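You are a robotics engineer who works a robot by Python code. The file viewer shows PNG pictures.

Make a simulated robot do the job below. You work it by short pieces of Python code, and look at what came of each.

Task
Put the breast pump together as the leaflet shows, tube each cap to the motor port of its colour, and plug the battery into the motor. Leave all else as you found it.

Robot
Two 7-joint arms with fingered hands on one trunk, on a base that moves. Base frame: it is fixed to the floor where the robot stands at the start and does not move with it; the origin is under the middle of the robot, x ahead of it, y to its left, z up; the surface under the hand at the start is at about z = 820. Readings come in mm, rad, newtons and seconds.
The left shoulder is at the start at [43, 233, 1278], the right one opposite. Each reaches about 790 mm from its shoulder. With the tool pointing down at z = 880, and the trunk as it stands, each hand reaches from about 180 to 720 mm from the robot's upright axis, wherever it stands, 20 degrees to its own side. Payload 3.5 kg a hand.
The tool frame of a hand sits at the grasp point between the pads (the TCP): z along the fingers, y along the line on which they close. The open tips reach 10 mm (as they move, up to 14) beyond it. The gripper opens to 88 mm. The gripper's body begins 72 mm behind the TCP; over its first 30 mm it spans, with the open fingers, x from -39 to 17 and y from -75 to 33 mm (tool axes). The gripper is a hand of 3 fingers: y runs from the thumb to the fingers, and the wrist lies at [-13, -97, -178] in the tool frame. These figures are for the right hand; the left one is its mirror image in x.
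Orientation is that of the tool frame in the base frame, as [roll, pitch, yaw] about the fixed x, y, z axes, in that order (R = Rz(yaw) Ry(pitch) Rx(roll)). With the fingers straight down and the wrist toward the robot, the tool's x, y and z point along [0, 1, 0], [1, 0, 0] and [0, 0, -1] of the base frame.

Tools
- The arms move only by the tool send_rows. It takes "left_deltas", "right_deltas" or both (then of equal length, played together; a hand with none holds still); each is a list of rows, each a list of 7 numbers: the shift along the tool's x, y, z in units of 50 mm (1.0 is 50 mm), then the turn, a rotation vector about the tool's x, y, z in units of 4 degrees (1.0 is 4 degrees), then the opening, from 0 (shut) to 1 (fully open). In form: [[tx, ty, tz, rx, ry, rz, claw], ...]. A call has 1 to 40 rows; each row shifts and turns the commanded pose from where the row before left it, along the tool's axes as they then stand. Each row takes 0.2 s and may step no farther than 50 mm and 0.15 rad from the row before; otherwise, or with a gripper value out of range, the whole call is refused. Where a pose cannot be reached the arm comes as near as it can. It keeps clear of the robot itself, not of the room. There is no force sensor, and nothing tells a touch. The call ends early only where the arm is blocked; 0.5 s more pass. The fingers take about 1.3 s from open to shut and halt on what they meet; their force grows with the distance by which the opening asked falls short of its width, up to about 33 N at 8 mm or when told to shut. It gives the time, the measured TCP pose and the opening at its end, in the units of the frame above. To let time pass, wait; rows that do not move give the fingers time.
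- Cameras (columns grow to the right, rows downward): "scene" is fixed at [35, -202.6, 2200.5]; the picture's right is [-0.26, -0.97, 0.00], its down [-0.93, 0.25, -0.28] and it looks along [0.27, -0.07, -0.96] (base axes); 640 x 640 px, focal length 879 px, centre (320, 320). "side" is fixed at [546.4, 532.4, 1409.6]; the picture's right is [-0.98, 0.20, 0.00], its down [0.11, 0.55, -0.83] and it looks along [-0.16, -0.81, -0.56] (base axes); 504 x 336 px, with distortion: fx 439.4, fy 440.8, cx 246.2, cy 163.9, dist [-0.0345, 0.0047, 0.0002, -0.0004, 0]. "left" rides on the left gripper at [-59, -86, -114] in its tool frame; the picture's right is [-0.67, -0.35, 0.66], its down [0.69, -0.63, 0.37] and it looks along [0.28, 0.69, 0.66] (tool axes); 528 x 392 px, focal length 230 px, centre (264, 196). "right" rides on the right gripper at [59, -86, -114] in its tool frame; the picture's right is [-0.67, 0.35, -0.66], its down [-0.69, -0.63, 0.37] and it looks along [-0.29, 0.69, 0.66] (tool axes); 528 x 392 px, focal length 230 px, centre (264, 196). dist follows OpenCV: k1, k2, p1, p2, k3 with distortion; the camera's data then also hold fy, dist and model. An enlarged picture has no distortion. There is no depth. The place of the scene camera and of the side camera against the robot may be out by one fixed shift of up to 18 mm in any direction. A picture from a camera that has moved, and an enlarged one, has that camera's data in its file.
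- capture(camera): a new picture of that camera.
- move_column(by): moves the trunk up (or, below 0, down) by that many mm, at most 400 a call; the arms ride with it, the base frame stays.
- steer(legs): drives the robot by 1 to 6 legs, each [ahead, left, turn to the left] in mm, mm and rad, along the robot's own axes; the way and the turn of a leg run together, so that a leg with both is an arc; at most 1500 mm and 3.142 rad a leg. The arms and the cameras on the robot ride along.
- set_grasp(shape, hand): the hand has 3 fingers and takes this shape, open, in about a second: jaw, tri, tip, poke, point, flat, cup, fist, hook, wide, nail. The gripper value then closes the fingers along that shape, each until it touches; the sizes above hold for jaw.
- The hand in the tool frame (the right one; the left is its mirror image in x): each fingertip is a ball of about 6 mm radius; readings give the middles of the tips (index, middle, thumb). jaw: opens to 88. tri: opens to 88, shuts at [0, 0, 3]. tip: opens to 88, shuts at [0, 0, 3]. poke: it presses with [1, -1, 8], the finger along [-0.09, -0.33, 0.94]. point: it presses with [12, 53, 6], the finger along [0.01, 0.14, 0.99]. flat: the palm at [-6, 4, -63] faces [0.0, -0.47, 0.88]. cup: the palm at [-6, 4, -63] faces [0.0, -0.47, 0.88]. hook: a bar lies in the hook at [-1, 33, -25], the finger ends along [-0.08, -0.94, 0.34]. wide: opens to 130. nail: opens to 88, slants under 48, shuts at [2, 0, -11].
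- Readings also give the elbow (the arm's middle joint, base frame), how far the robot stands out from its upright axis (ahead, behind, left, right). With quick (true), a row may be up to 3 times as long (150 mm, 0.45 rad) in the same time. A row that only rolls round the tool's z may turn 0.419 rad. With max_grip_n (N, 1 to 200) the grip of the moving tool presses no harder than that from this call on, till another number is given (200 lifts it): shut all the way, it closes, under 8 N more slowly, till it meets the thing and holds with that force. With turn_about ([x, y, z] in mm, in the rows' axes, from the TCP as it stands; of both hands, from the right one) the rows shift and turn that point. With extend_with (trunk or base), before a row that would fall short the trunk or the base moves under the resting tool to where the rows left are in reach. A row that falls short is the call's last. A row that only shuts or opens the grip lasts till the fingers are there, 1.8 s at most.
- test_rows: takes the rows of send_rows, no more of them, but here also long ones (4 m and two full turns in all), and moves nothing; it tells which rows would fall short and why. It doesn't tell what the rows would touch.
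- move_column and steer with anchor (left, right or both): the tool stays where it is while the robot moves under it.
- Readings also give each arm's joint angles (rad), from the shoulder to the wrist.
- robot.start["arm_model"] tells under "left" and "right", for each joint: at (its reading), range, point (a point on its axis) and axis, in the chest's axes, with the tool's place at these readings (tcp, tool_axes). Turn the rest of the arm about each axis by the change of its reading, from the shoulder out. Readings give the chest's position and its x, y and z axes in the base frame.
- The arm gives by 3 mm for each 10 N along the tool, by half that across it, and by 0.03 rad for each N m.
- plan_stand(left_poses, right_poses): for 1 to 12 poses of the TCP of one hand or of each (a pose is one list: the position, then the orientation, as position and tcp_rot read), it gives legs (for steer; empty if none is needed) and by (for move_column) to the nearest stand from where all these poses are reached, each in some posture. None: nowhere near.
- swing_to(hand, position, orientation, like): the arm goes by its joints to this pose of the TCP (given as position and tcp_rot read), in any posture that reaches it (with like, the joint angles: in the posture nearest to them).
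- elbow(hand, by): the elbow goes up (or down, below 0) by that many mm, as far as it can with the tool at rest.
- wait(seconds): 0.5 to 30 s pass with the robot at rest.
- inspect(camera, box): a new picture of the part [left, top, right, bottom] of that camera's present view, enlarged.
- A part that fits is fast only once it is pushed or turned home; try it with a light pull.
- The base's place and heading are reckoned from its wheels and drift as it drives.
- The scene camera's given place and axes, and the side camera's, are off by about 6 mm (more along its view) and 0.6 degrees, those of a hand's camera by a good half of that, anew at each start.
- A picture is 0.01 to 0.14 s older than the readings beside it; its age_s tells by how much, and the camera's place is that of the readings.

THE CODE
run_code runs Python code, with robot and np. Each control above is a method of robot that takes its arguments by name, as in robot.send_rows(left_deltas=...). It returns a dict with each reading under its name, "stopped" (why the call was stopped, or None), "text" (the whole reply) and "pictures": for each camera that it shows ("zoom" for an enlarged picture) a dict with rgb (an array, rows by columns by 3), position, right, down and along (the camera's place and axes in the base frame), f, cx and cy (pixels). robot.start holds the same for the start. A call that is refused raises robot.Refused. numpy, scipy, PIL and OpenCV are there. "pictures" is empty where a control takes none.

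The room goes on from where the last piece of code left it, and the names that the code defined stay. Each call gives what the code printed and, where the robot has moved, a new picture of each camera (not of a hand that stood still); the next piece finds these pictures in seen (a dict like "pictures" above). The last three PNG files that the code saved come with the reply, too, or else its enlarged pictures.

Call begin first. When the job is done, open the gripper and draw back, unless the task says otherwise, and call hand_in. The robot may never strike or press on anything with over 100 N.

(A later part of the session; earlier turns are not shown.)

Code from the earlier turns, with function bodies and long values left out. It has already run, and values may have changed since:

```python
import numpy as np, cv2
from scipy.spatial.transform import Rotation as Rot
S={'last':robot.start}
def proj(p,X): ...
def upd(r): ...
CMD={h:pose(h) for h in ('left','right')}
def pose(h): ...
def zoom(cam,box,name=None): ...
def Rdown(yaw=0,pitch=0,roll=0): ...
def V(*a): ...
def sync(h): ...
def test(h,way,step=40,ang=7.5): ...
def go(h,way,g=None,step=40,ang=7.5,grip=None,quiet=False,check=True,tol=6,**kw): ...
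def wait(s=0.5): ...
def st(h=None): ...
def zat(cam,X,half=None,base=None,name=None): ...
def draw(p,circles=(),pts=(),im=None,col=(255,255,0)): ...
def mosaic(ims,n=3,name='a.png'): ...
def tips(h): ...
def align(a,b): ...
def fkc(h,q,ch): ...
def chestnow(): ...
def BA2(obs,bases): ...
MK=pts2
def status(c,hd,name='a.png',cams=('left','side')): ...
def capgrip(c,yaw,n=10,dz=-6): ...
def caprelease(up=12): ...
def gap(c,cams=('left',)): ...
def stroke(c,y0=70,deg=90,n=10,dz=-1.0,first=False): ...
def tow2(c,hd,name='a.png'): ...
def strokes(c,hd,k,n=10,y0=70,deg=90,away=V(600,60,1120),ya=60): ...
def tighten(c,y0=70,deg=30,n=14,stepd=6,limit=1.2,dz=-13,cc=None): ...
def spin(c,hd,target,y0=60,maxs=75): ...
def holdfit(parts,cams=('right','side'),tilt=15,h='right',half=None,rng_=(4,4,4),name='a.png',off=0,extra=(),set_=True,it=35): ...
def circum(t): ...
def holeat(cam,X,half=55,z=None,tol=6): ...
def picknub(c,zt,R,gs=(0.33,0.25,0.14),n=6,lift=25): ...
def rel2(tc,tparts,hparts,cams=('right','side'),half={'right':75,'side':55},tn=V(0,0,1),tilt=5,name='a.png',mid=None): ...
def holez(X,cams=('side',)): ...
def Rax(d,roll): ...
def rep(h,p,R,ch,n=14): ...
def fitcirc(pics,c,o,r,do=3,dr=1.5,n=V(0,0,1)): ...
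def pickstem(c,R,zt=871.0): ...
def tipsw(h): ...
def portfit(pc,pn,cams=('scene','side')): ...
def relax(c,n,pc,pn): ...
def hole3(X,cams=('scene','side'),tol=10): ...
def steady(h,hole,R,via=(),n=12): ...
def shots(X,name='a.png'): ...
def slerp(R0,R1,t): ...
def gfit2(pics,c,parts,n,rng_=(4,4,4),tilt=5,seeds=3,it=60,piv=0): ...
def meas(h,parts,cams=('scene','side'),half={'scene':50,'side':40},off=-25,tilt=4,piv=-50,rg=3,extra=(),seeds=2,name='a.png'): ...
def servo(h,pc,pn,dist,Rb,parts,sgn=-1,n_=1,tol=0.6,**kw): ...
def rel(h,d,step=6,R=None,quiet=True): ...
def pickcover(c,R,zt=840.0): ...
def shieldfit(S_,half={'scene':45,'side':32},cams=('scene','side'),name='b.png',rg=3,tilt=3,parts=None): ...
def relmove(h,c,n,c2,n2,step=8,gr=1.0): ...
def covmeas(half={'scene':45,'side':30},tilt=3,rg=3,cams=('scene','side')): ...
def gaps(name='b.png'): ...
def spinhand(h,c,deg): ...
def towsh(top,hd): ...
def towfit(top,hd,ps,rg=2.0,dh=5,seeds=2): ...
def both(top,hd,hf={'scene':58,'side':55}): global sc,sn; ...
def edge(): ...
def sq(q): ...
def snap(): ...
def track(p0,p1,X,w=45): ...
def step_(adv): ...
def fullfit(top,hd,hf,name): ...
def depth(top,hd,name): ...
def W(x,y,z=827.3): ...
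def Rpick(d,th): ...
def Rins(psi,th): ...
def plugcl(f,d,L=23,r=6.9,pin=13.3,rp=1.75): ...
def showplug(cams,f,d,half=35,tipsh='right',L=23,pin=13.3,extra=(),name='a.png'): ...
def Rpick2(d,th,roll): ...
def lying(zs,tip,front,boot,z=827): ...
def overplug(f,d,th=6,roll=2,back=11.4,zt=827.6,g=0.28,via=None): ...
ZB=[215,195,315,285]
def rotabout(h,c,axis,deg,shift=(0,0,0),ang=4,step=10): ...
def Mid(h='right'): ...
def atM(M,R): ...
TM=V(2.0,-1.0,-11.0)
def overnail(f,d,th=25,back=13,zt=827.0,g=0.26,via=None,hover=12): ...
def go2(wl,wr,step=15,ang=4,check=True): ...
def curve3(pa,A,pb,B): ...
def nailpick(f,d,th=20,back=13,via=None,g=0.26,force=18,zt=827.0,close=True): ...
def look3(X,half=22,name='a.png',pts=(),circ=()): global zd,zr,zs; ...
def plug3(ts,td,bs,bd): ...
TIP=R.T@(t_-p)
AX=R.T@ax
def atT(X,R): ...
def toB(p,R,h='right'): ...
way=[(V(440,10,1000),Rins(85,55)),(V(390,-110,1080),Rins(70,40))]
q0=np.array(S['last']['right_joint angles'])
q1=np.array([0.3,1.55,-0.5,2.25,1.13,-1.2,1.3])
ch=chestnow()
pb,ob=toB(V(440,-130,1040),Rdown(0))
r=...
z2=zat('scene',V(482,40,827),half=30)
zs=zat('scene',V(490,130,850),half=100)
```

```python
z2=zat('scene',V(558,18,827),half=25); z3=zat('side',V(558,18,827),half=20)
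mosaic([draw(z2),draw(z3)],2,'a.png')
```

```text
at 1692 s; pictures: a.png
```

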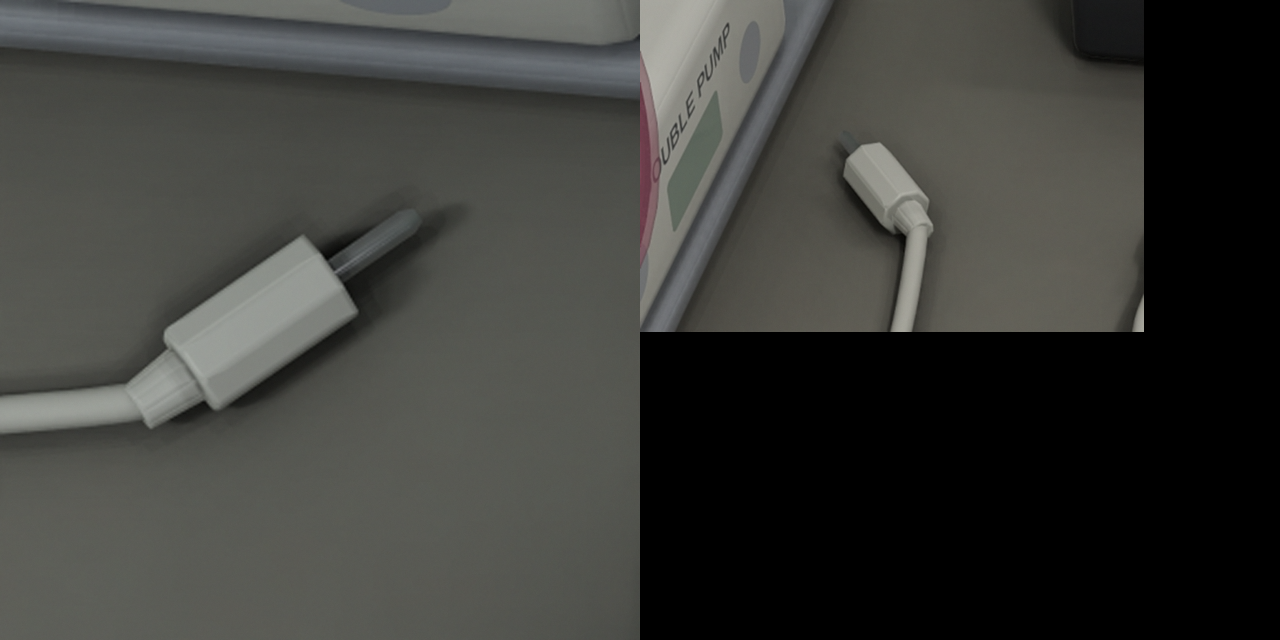

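```python
f,d=lying(z2,(419,216),(330,274),(138,407))
Rp=Rpick(d,20); M=f-d*13; pg=M-Rp@TM
print('knuckle',M+Rp@(V(0,54,-40)-TM),'mid',M+Rp@(V(-14,45,-30)-TM))
via=[(V(500,-10,990),slerp(Rdown(0),Rp,0.6)),(pg+V(-10,0,90),Rp)]
print(test('right',via+[(pg,Rp)]))
nailpick(f,d,th=20,back=13,via=via,force=16); st('right')
```

```text
f [563.46  17.37 827.  ] d [ 0.65 -0.76  0.  ] len 43.49809317409344 pin 13.633487331345775
knuckle [591.79  68.99 854.94] mid [595.65  50.53 850.33]
every row is in reach
fine right [558.91  24.71 829.8 ] err [-0.55  1.09  0.45] rot [-0.14 -0.01  0.19] elb [ 249. -186. 1086.]
meas [561.31  25.14 820.8 ] lag 1.0 side [2.4  0.43 0.  ] rot [0. 0. 0.] w 23.3 tipz [-10.1 -40.3 -12.3]
meas [559.5   23.96 819.4 ] lag 1.1 side [ 0.58 -0.75  0.  ] rot [0. 0. 0.] w 23.3 tipz [-10.1 -40.3 -12.3]
meas [560.07  23.85 819.  ] lag 1.9 side [ 1.16 -0.86  0.  ] rot [ 0.08 -0.09 -0.01] w 23.5 tipz [-10.1 -40.3 -12.3]
meas [558.69  24.74 817.3 ] lag 1.4 side [-0.22  0.03  0.  ] rot [ 0.08 -0.09 -0.01] w 24.1 tipz [-11.1 -40.3 -11.5]
meas [558.46  25.08 817.6 ] lag 2.9 side [-0.45  0.37  0.  ] rot [-0.04 -0.4   0.05] w 22.8 tipz [-11.1 -40.3 -10.6]
tips [array([568. ,  40.4, 827.6]), array([552.5,  28.5, 858.3]), array([541.2,  16.8, 827.1])] M err [-0.7  1.3  0.5]
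right [559.34  25.29 817.6 ] err [0.43 0.58 1.3 ] rot [ 0.07 -0.17  0.01] w 14.6 elb [ 245. -180. 1078.]
8.2 [  2.8   9.  -10.7  -8.2  -2.9 -46.4   2.7 -13.  -10.7]
right [559.48  23.11 824.4 ] err [ 0.57 -1.6  -0.9 ] rot [ 0.03 -0.13 -0.07] w 7.4 elb [ 242. -182. 1083.]
12 7.5 [  2.8   9.  -10.7  -7.   -2.8 -48.3   2.  -11.7 -11.4]
right [559.48  23.11 824.4 ] err [ 0.57 -1.6  -0.9 ] rot [ 0.03 -0.13 -0.07] w 7.2 elb [ 242. -182. 1083.]
16 7.2 [  3.5   8.5  -9.9  -6.8  -1.9 -48.8   1.6 -12.1 -10.9]
right [559.48  23.11 824.3 ] x [-0.61  0.71 -0.34] y [0.76 0.65 0.  ] z [ 0.22 -0.26 -0.94] w 7.2 J [ 0.59  0.8  -0.92  1.52  0.67 -0.87  0.48] el [ 242. -182. 1083.]
at 1706 s; pictures: scene, right, side, b.png
```

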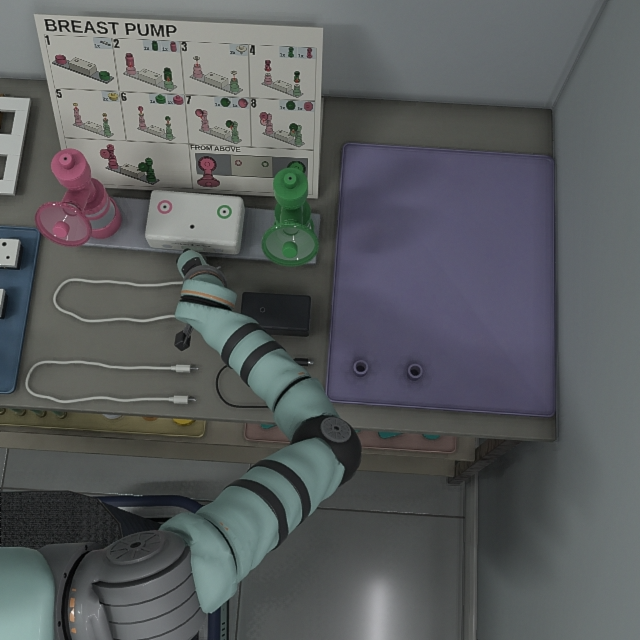

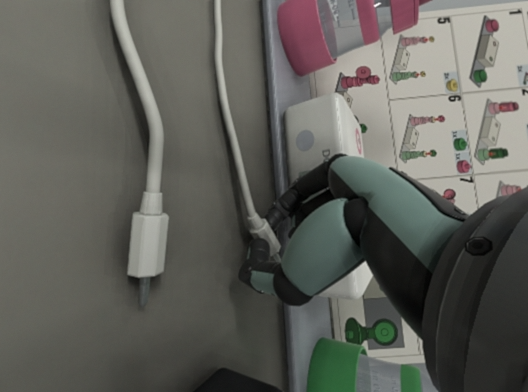

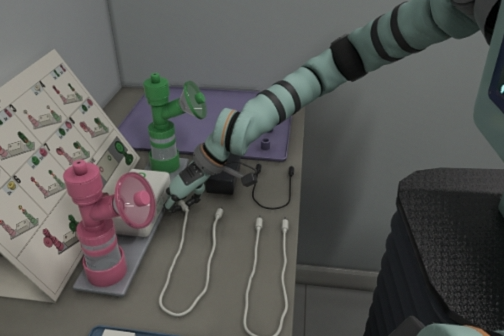

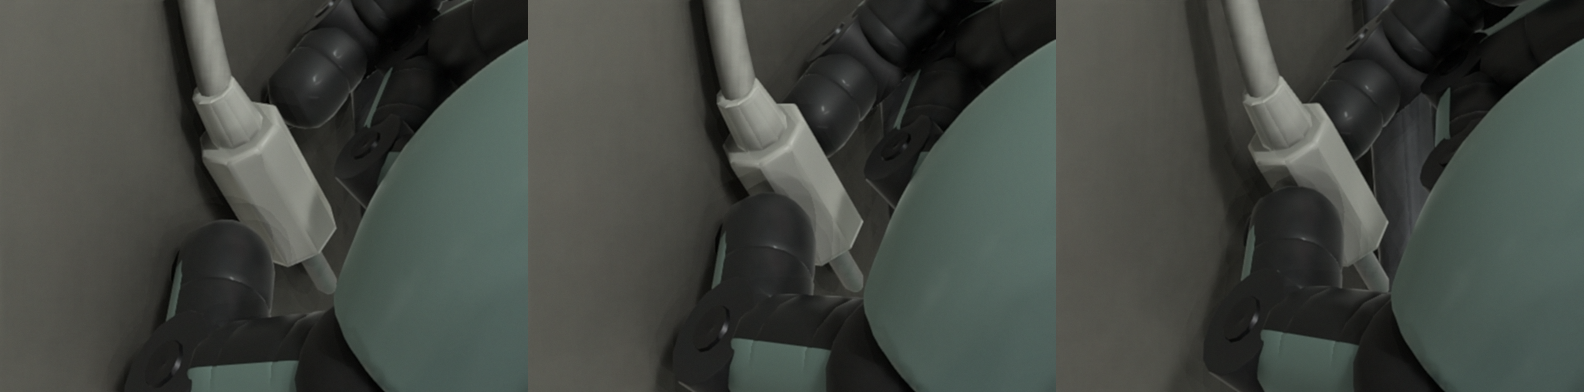

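```python
tm=(tips('right')[0]+tips('right')[2])/2
R0=CMD['right'][1]; R1=Rins(38,20); ims=[]
for s,M in [(0.1,V(550,30,865)),(0.4,V(548,38,890)),(0.7,V(550,48,910)),(1.0,V(555,60,922))]:
    go('right',atM(M,slerp(R0,R1,s)),step=8,ang=2,quiet=True,tol=12); print(s,S['last']['right_width'],tips('right').ravel(),np.round(S['last']['right_joint angles'],2)); ims.append(draw(zoom('right',ZB)))
    if S['last']['right_width']<3: break
wait(2); mosaic(ims,2,'b.png'); look3(Mid())
```

```text
0.1 7.2 [  3.5   8.5  -9.9  -6.8  -1.9 -48.8   1.6 -12.1 -10.9] [ 0.52  0.84 -0.8   1.64  0.66 -0.88  0.64]
0.4 7.2 [  3.    8.  -10.6  -6.8  -1.9 -48.8   1.1 -13.4 -10.9] [ 0.27  0.69 -0.48  1.72  0.47 -0.74  1.  ]
0.7 6.9 [  3.    8.  -10.6  -6.8  -1.9 -48.8   1.9 -13.6  -9.8] [ 0.09  0.32 -0.19  1.74  0.22 -0.63  1.27]
1.0 7.7 [  3.    8.  -10.6  -6.8  -1.9 -48.8   1.9 -13.6  -9.8] [ 0.03 -0.08  0.    1.71 -0.19 -0.47  1.72]
at 1726 s; pictures: scene, right, side, b.png, a.png
```

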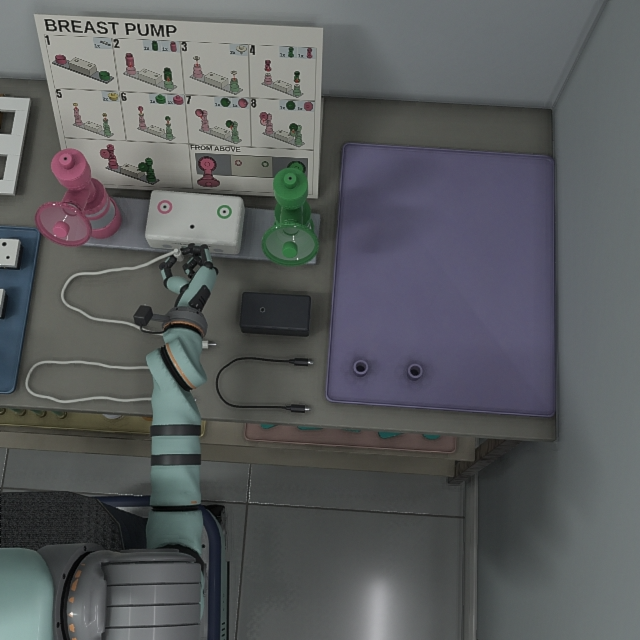

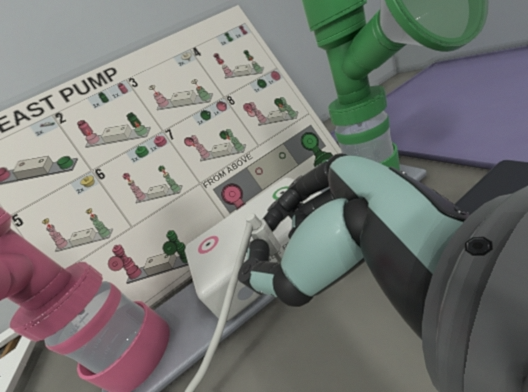

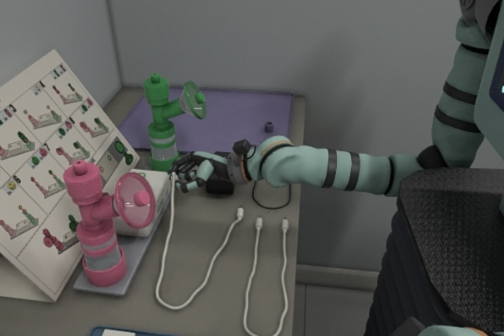

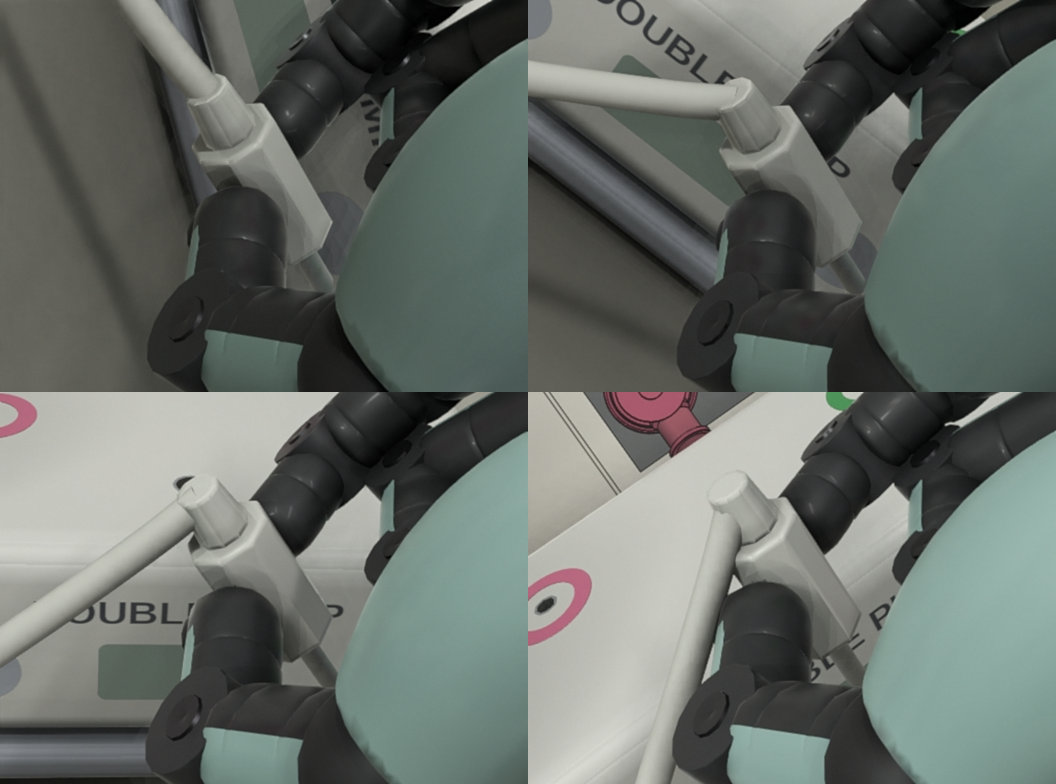

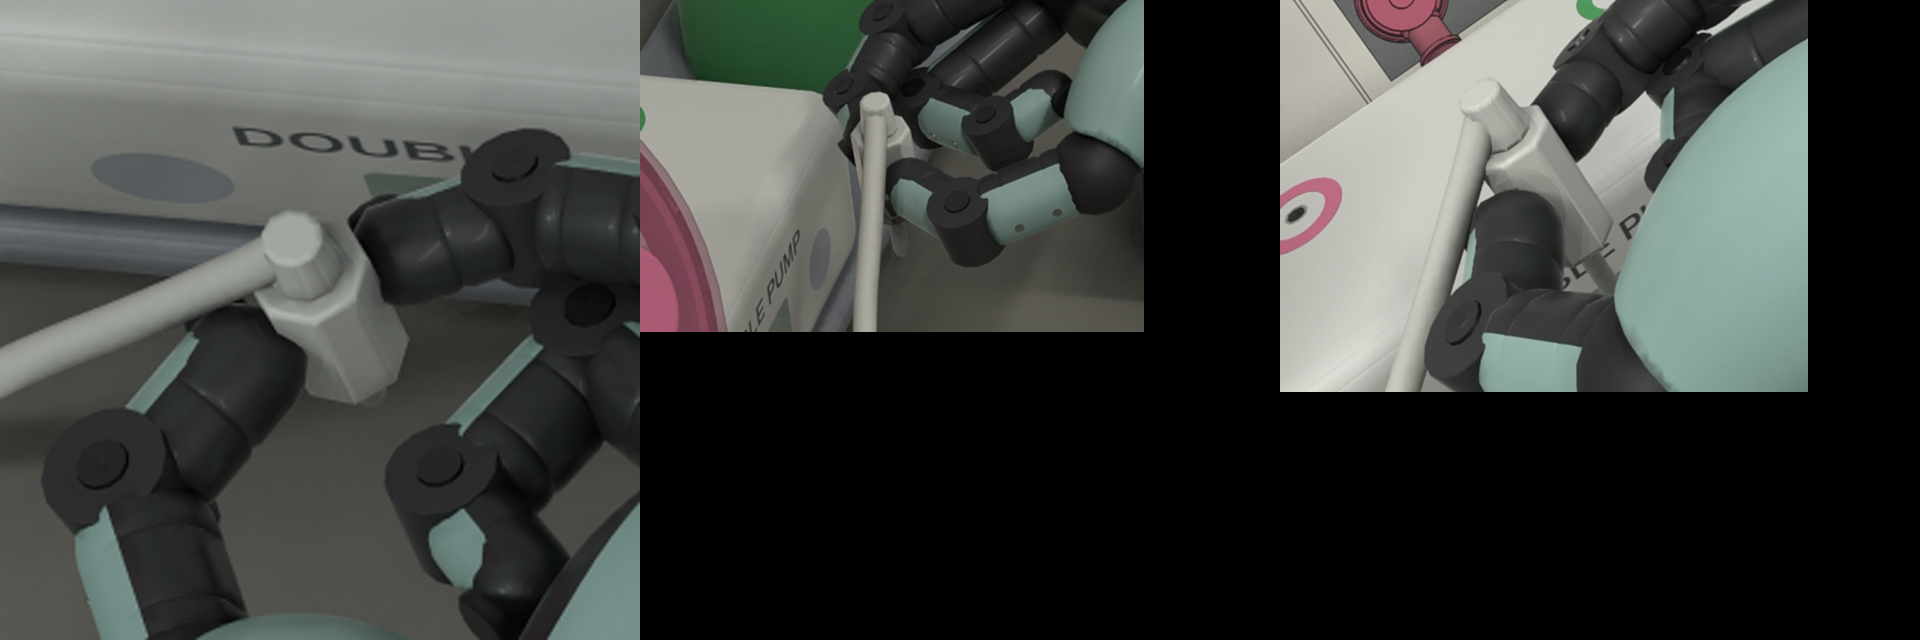

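```python
zs=zat('scene',Mid()+V(0,0,-8),half=12); zd=zat('side',Mid()+V(0,0,-8),half=16)
mosaic([draw(zs),draw(zd)],2,'a.png')
```

```text
at 1726 s; pictures: a.png
```

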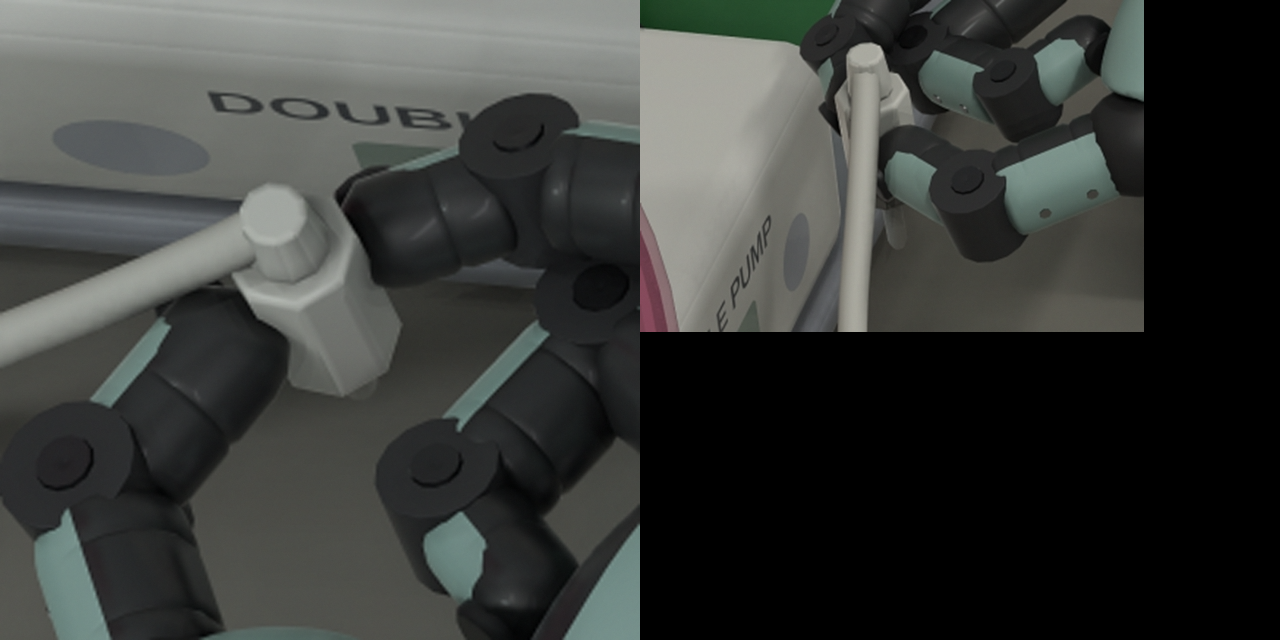

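```python
t_,ax=plug3((361,382),(257,238),(273,211),(224,55))
def sethand(t_,ax,h='right'):
    global TIP,AX
    p,R=CMD[h]; TIP=R.T@(t_-p); AX=R.T@ax
def tipnow(): return CMD['right'][0]+CMD['right'][1]@TIP
def axnow(): return CMD['right'][1]@AX
sethand(t_+ax*1.75,ax); print(TIP,AX)
Rv=align(ax,V(0,0,-1))@CMD['right'][1]; print(Rv)
way=[atT(V(600,80,905),Rv),atT(MK['pp']+V(0,0,10),Rv)]
print(test('right',way))
```

```text
tip [555.13  59.05 897.01] [0.04 0.04] boot [556.68  61.29 938.82] [0.03 0.03] len 41.9
axis [-0.04 -0.05 -1.  ] tilt 3.7 tool [-0.96  0.01  0.28] theta 16.2 tip tool [-21.14  -1.95  -2.97]
[-22.78  -0.94  -1.81] [-0.96  0.02  0.28]
[[ 0.23  0.62  0.75]
 [ 0.16 -0.79  0.6 ]
 [ 0.96 -0.02 -0.28]]
every row is in reach
at 1726 s; pictures: scene, side
```

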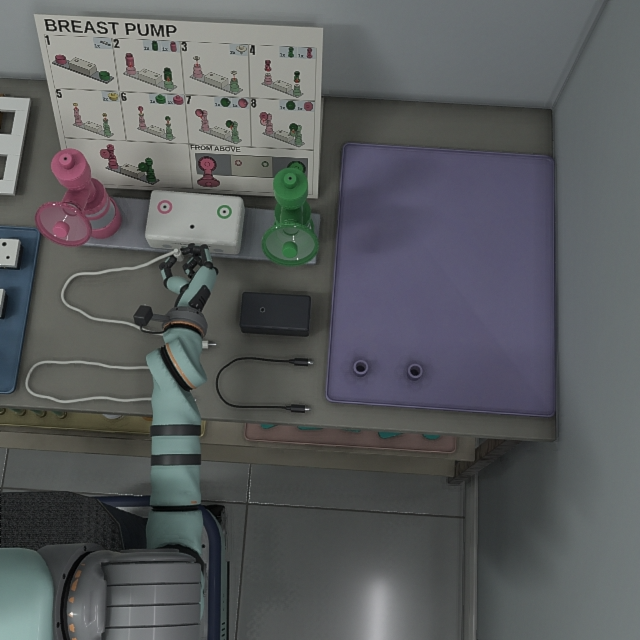

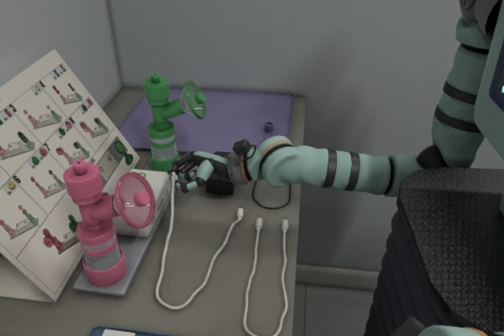

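```python
for w in way:
    go('right',w,step=8,ang=2,quiet=True,tol=12); print(np.round(S['last']['right_joint angles'],2),pose('right')[0]-CMD['right'][0])
wait(1.5); st('right')
def plugpts(L=44.0): t=tipnow(); a=axnow(); return [t-a*1.75,t-a*L]
look3(MK['pp']+V(0,0,22),half=16,pts=[MK['pp']]+plugpts())
```

```text
[ 0.18 -0.03 -0.04  1.55 -0.36 -0.45  1.99] [-0.42  1.02  0.58]
[ 0.36 -0.03 -0.01  1.28 -0.6  -0.38  2.22] [-0.4   0.62  1.54]
right [657.02 103.62 915.  ] x [0.23 0.16 0.96] y [ 0.62 -0.79 -0.02] z [ 0.75  0.6  -0.28] w 7.6 J [ 0.36 -0.03 -0.01  1.28 -0.59 -0.38  2.21] el [179.  12. 984.]
at 1735 s; pictures: scene, right, side, a.png
```

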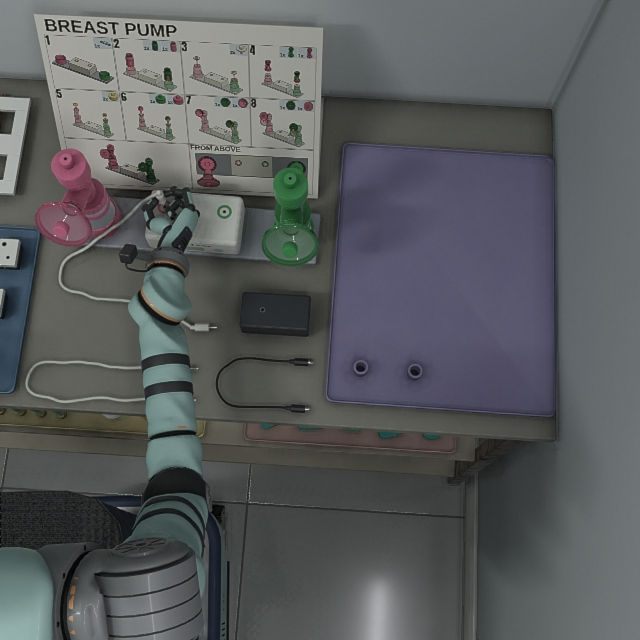

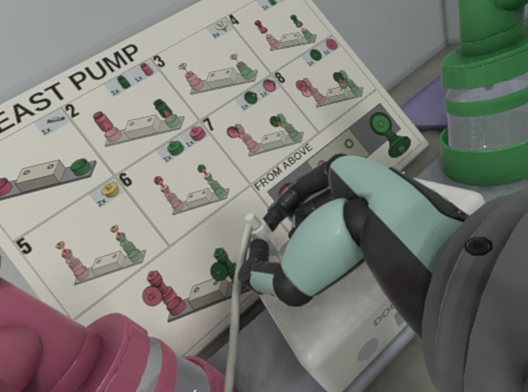

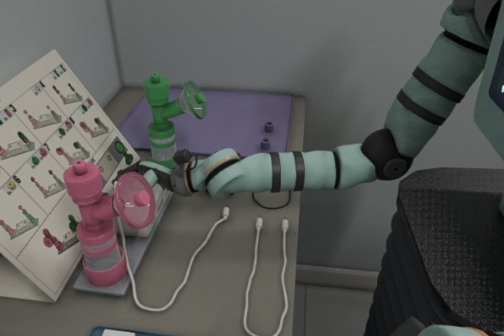

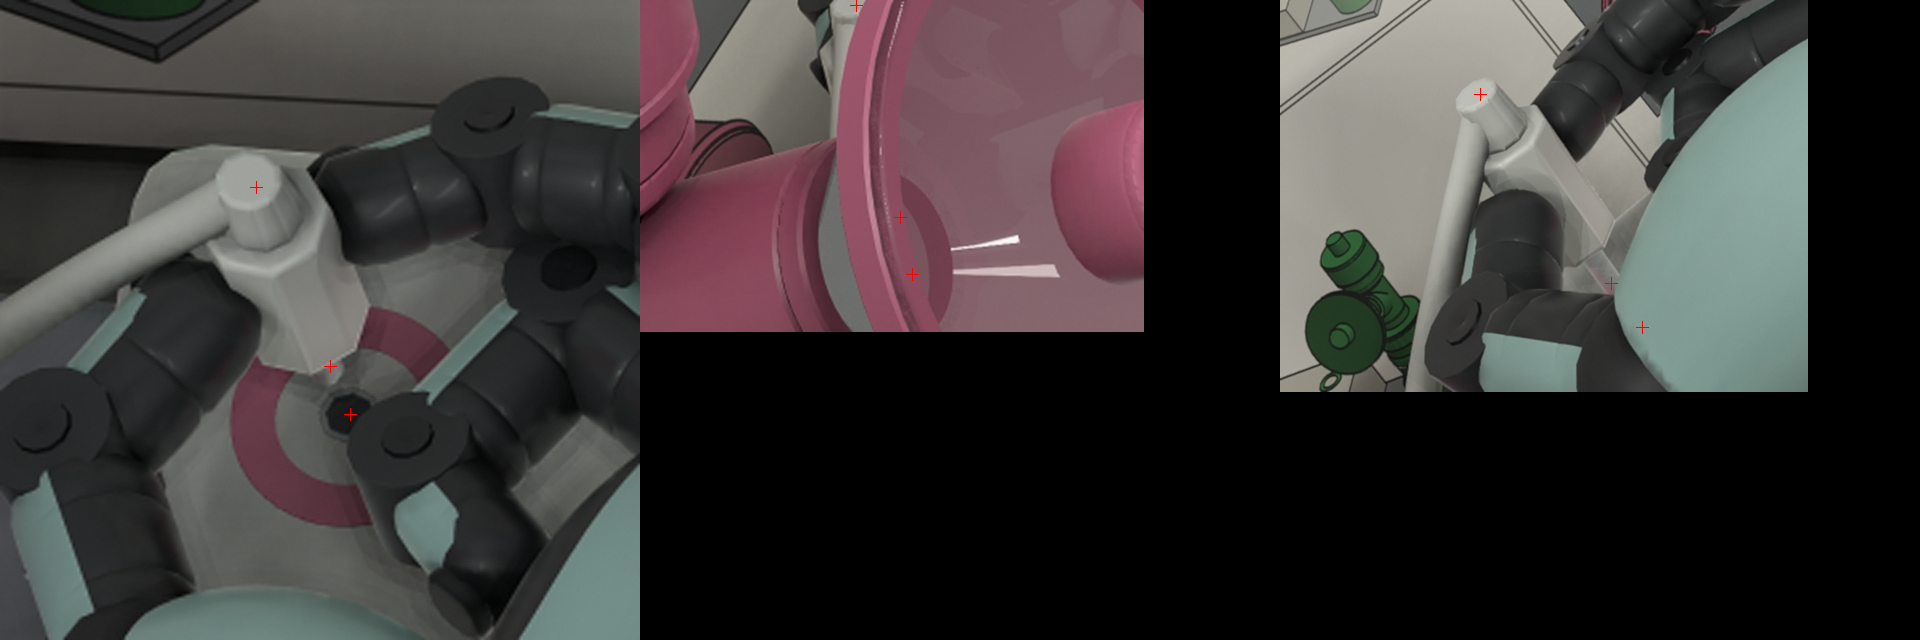

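```python
rel('right',V(0,-0.3,-8),step=4); wait(0.5); print(tipnow()-MK['pp'],pose('right')[0]-CMD['right'][0])
look3(MK['pp']+V(0,0,15),half=16,pts=[MK['pp']]+plugpts())
```

```text
[-0.  -0.3  2. ] [-0.43  0.7   1.24]
at 1744 s; pictures: scene, right, side, a.png
```

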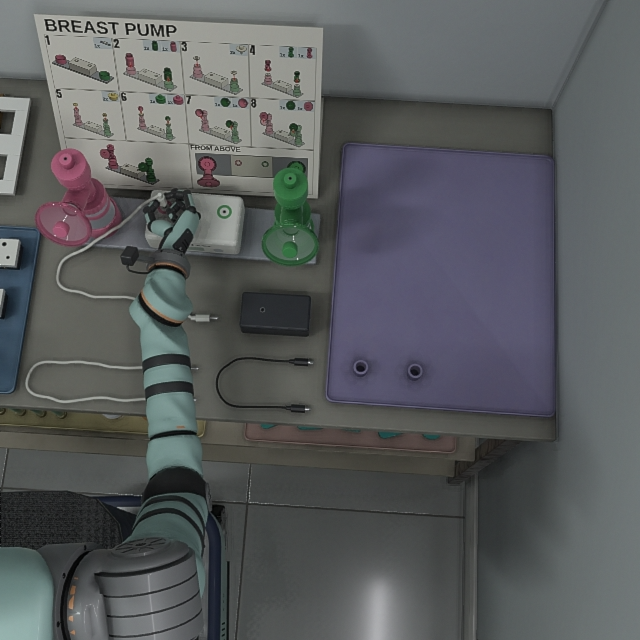

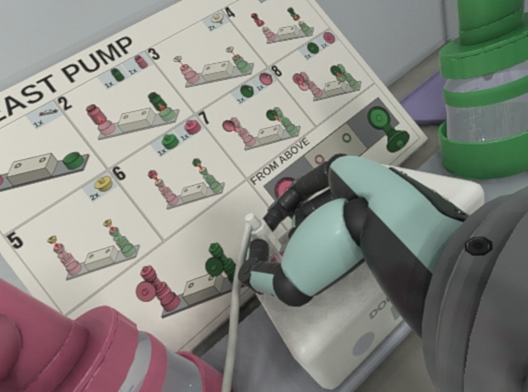

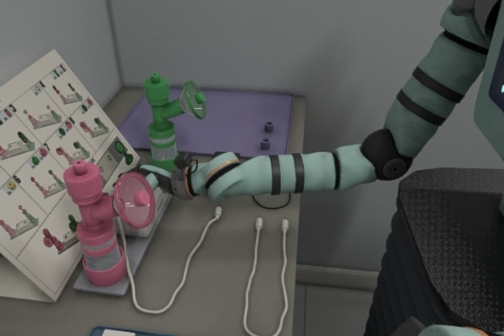

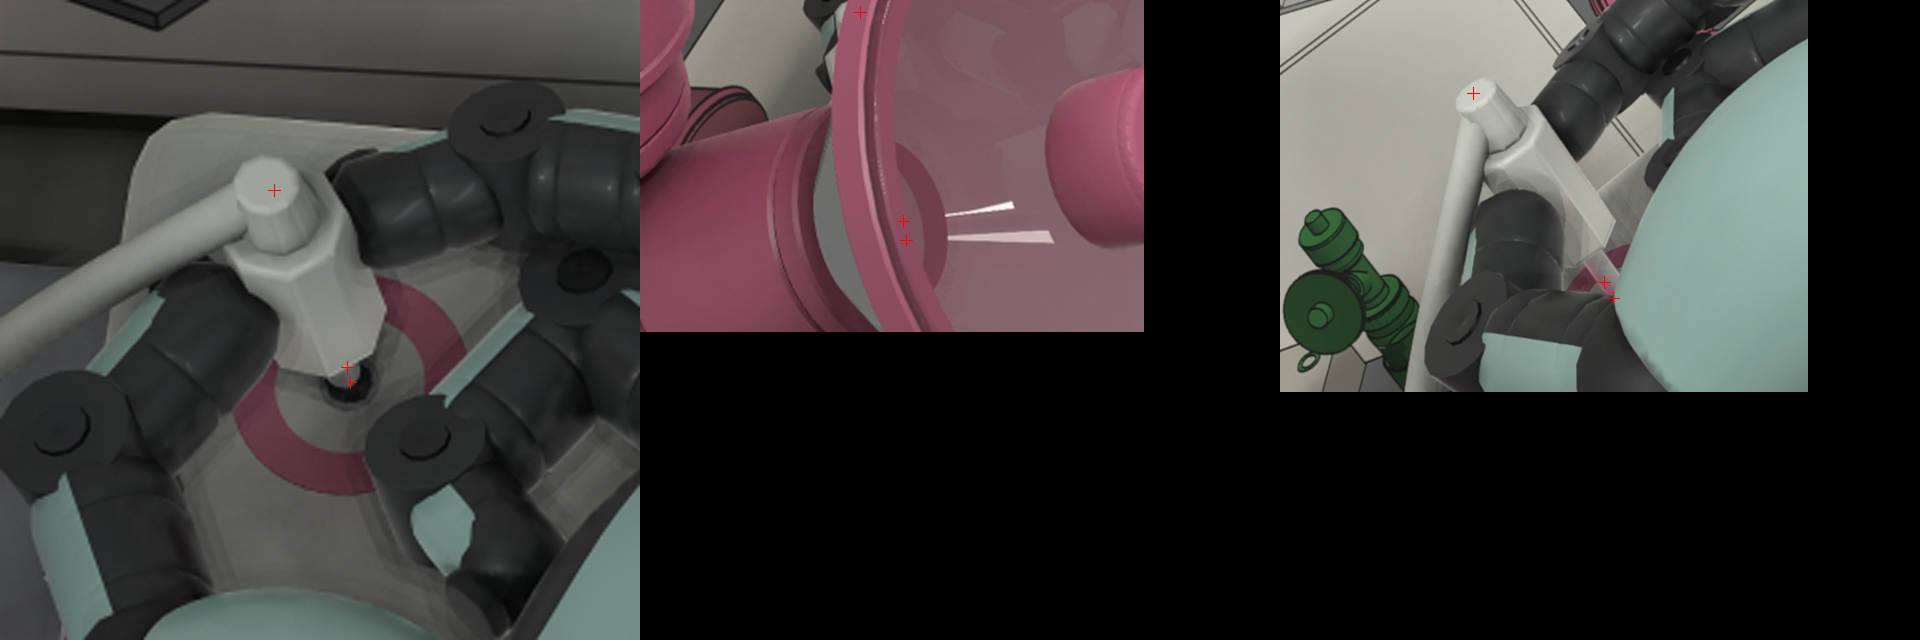

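```python
def insert(hole,steps,stop=3.0,base=None,cams=('scene',),half=14):
    base=(pose('right')[0]-CMD['right'][0]) if base is None else base; ims=[]
    for s in steps:
        rel('right',V(0,0,-s),step=3); e=pose('right')[0]-CMD['right'][0]-base
        print('cmd depth %.1f'%(hole[2]-tipnow()[2]),'lag',e.round(1),'w',S['last']['right_width'],tips('right')[[0,2]].ravel())
        if e[2]>stop: break
    return base
base=insert(MK['pp'],[2,2,2,2],stop=2.2)
look3(MK['pp']+V(0,0,15),half=16,pts=[MK['pp']]+plugpts())
```

```text
cmd depth -0.0 lag [ 0.8 -0.1 -0.7] w 7.6 [  3.    8.  -10.6   1.9 -13.6  -9.8]
cmd depth 2.0 lag [ 0.1  0.8 -1.1] w 7.6 [  3.7   7.5  -9.6   1.9 -13.6  -9.8]
cmd depth 4.0 lag [ 0.6  0.3 -0.2] w 7.6 [  3.7   7.5  -9.6   1.9 -13.6  -9.8]
cmd depth 6.0 lag [ 0.2 -0.   0.8] w 6.8 [  3.7   7.5  -9.6   2.6 -12.5 -10.9]
at 1755 s; pictures: scene, right, side, a.png
```

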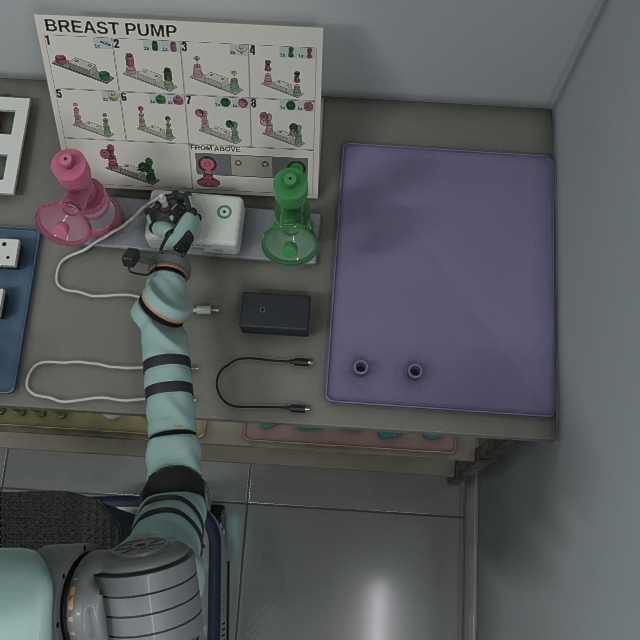

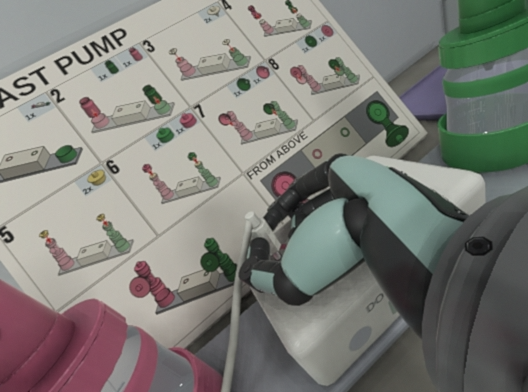

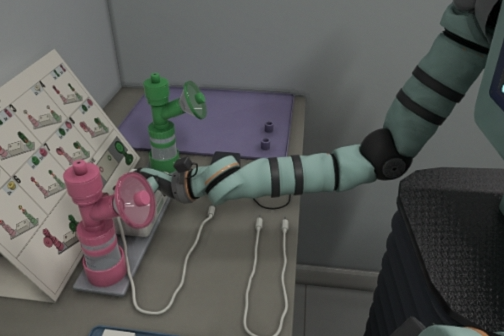

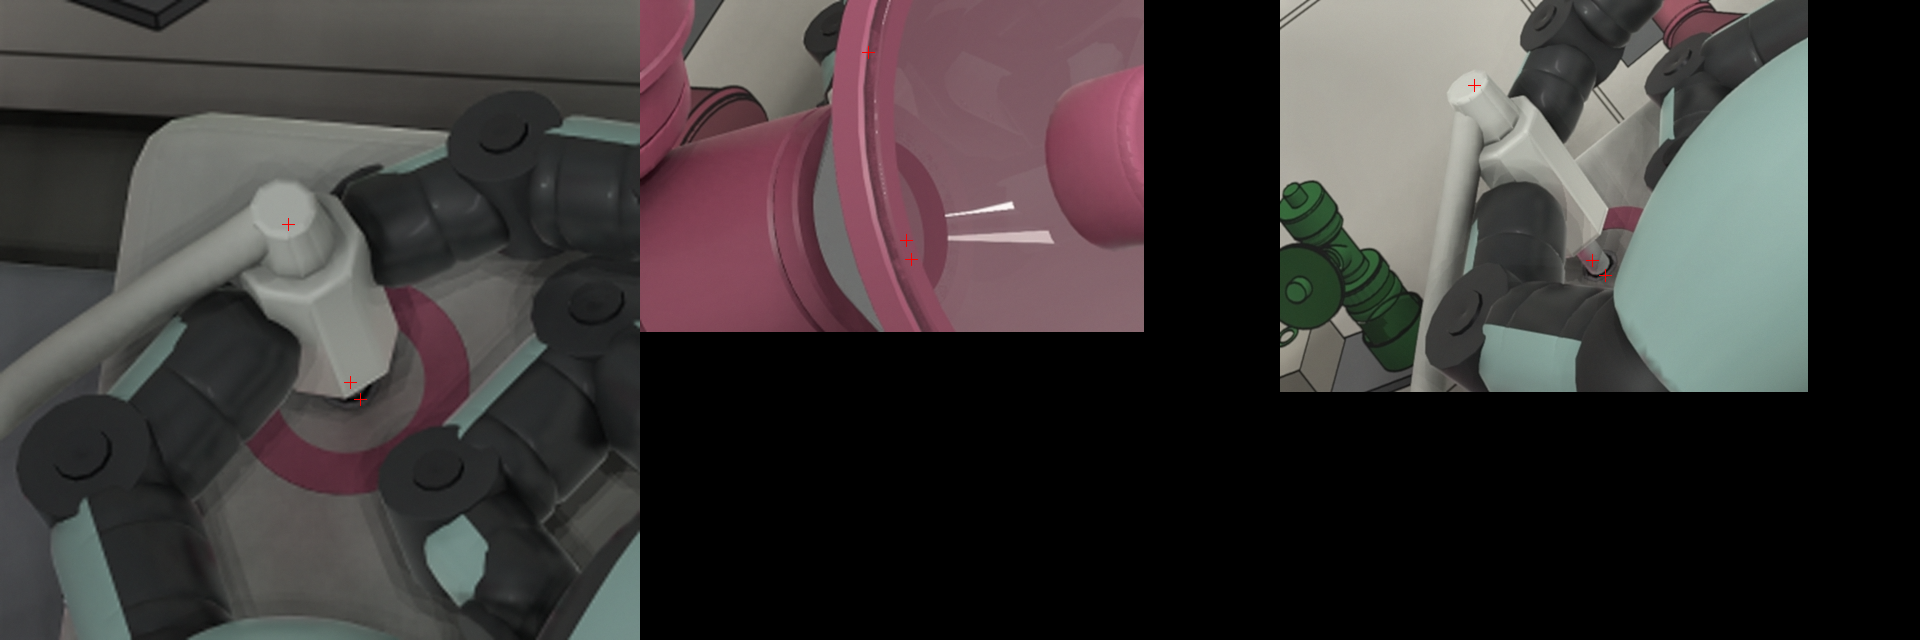

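```python
ims=[]
for i in range(6):
    insert(MK['pp'],[1.8],base=base); ims.append(draw(zoom('right',[235,205,305,275])))
    if (pose('right')[0]-CMD['right'][0]-base)[2]>3.2: break
mosaic(ims,3,'b.png')
look3(MK['pp']+V(0,0,15),half=16,pts=[MK['pp']]+plugpts())
```

```text
cmd depth 7.8 lag [0.1 0.3 1.2] w 6.3 [  4.3   8.2  -9.8   2.7 -11.6 -12. ]
cmd depth 9.6 lag [0.6 0.5 1. ] w 5.6 [  3.1   7.7  -9.8   2.1 -11.3 -12. ]
cmd depth 11.4 lag [1.1 1.  0.8] w 5.4 [  3.1   7.7  -9.8   2.1 -11.3 -12. ]
cmd depth 13.2 lag [0.2 0.3 1.5] w 5.8 [  3.1   7.7  -9.8   2.1 -11.3 -12. ]
cmd depth 15.0 lag [0.8 2.  2.6] w 5.9 [  3.1   7.7  -9.8   2.1 -11.3 -12. ]
cmd depth 16.8 lag [0.7 2.3 3. ] w 6.0 [  3.1   7.7  -9.8   2.1 -11.3 -12. ]
at 1769 s; pictures: scene, right, side, b.png, a.png
```

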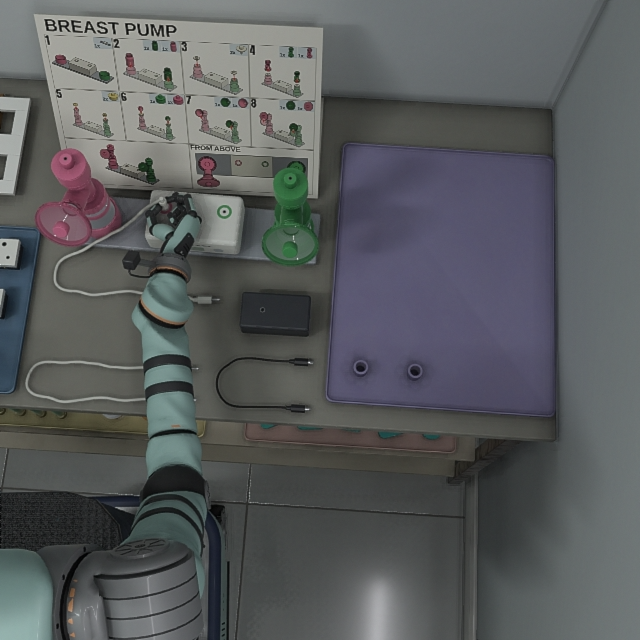

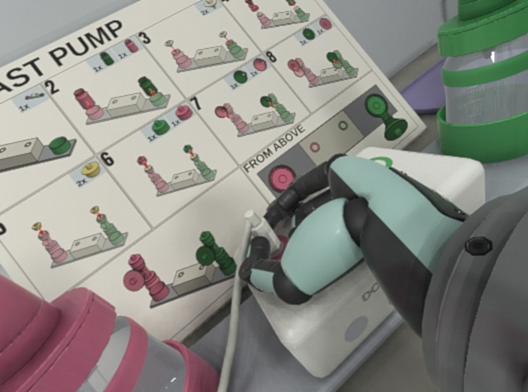

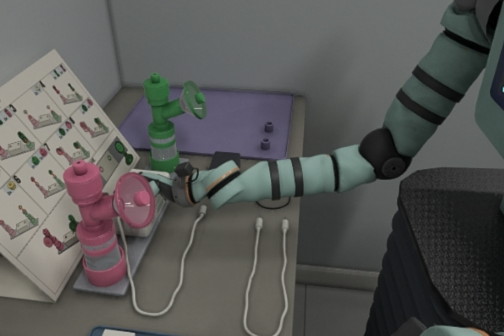

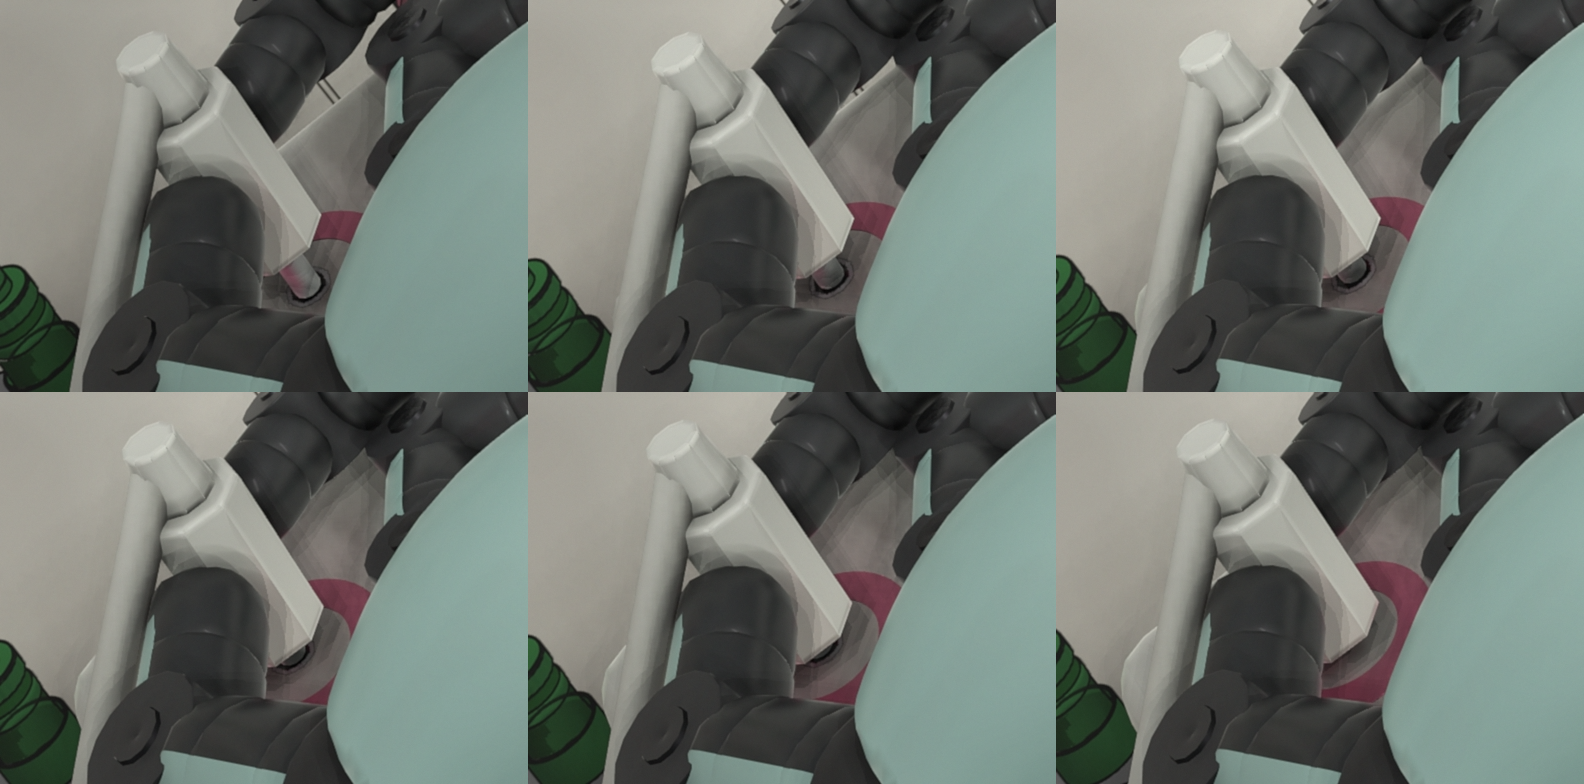

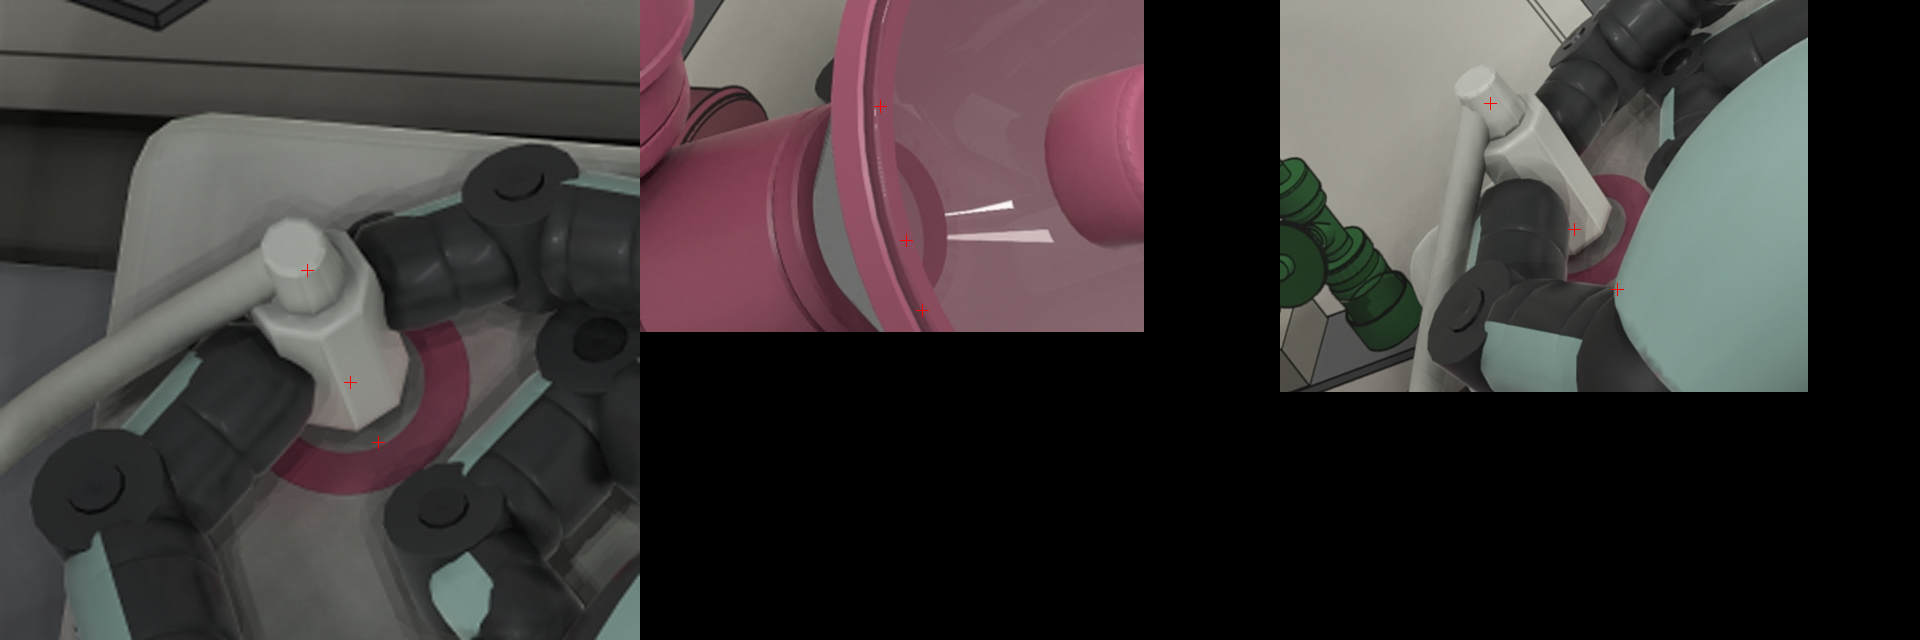

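```python
def hgt(z,hole,px):
    best=min(((np.linalg.norm(np.array(proj(z,hole+V(0,0,h)))-np.array(px)),h) for h in np.arange(15,60,0.1))); return round(best[1],1),round(best[0],1)
print(hgt(zs,MK['pp'],(293,246)))
ims=[];ims2=[]
for i in range(3):
    insert(MK['pp'],[1.5],base=base); ims.append(draw(zoom('right',[235,205,305,275]))); z=zat('scene',MK['pp']+V(0,0,15),half=16); ims2.append(draw(z,pts=[MK['pp']+V(0,0,30.5)]))
    if (pose('right')[0]-CMD['right'][0]-base)[2]>5.5: break
mosaic(ims,3,'b.png'); mosaic(ims2,3,'a.png')
```

```text
(np.float64(33.1), np.float64(1.0))
cmd depth 18.3 lag [0.9 1.1 2.9] w 5.9 [  3.1   7.7  -9.8   2.1 -11.3 -12. ]
cmd depth 19.8 lag [0.8 1.3 3.9] w 5.9 [  3.1   7.7  -9.8   2.1 -11.3 -12. ]
cmd depth 21.3 lag [0.  0.8 5.8] w 5.9 [  3.1   7.7  -9.8   2.1 -11.3 -12. ]
at 1781 s; pictures: scene, side, b.png, a.png
```

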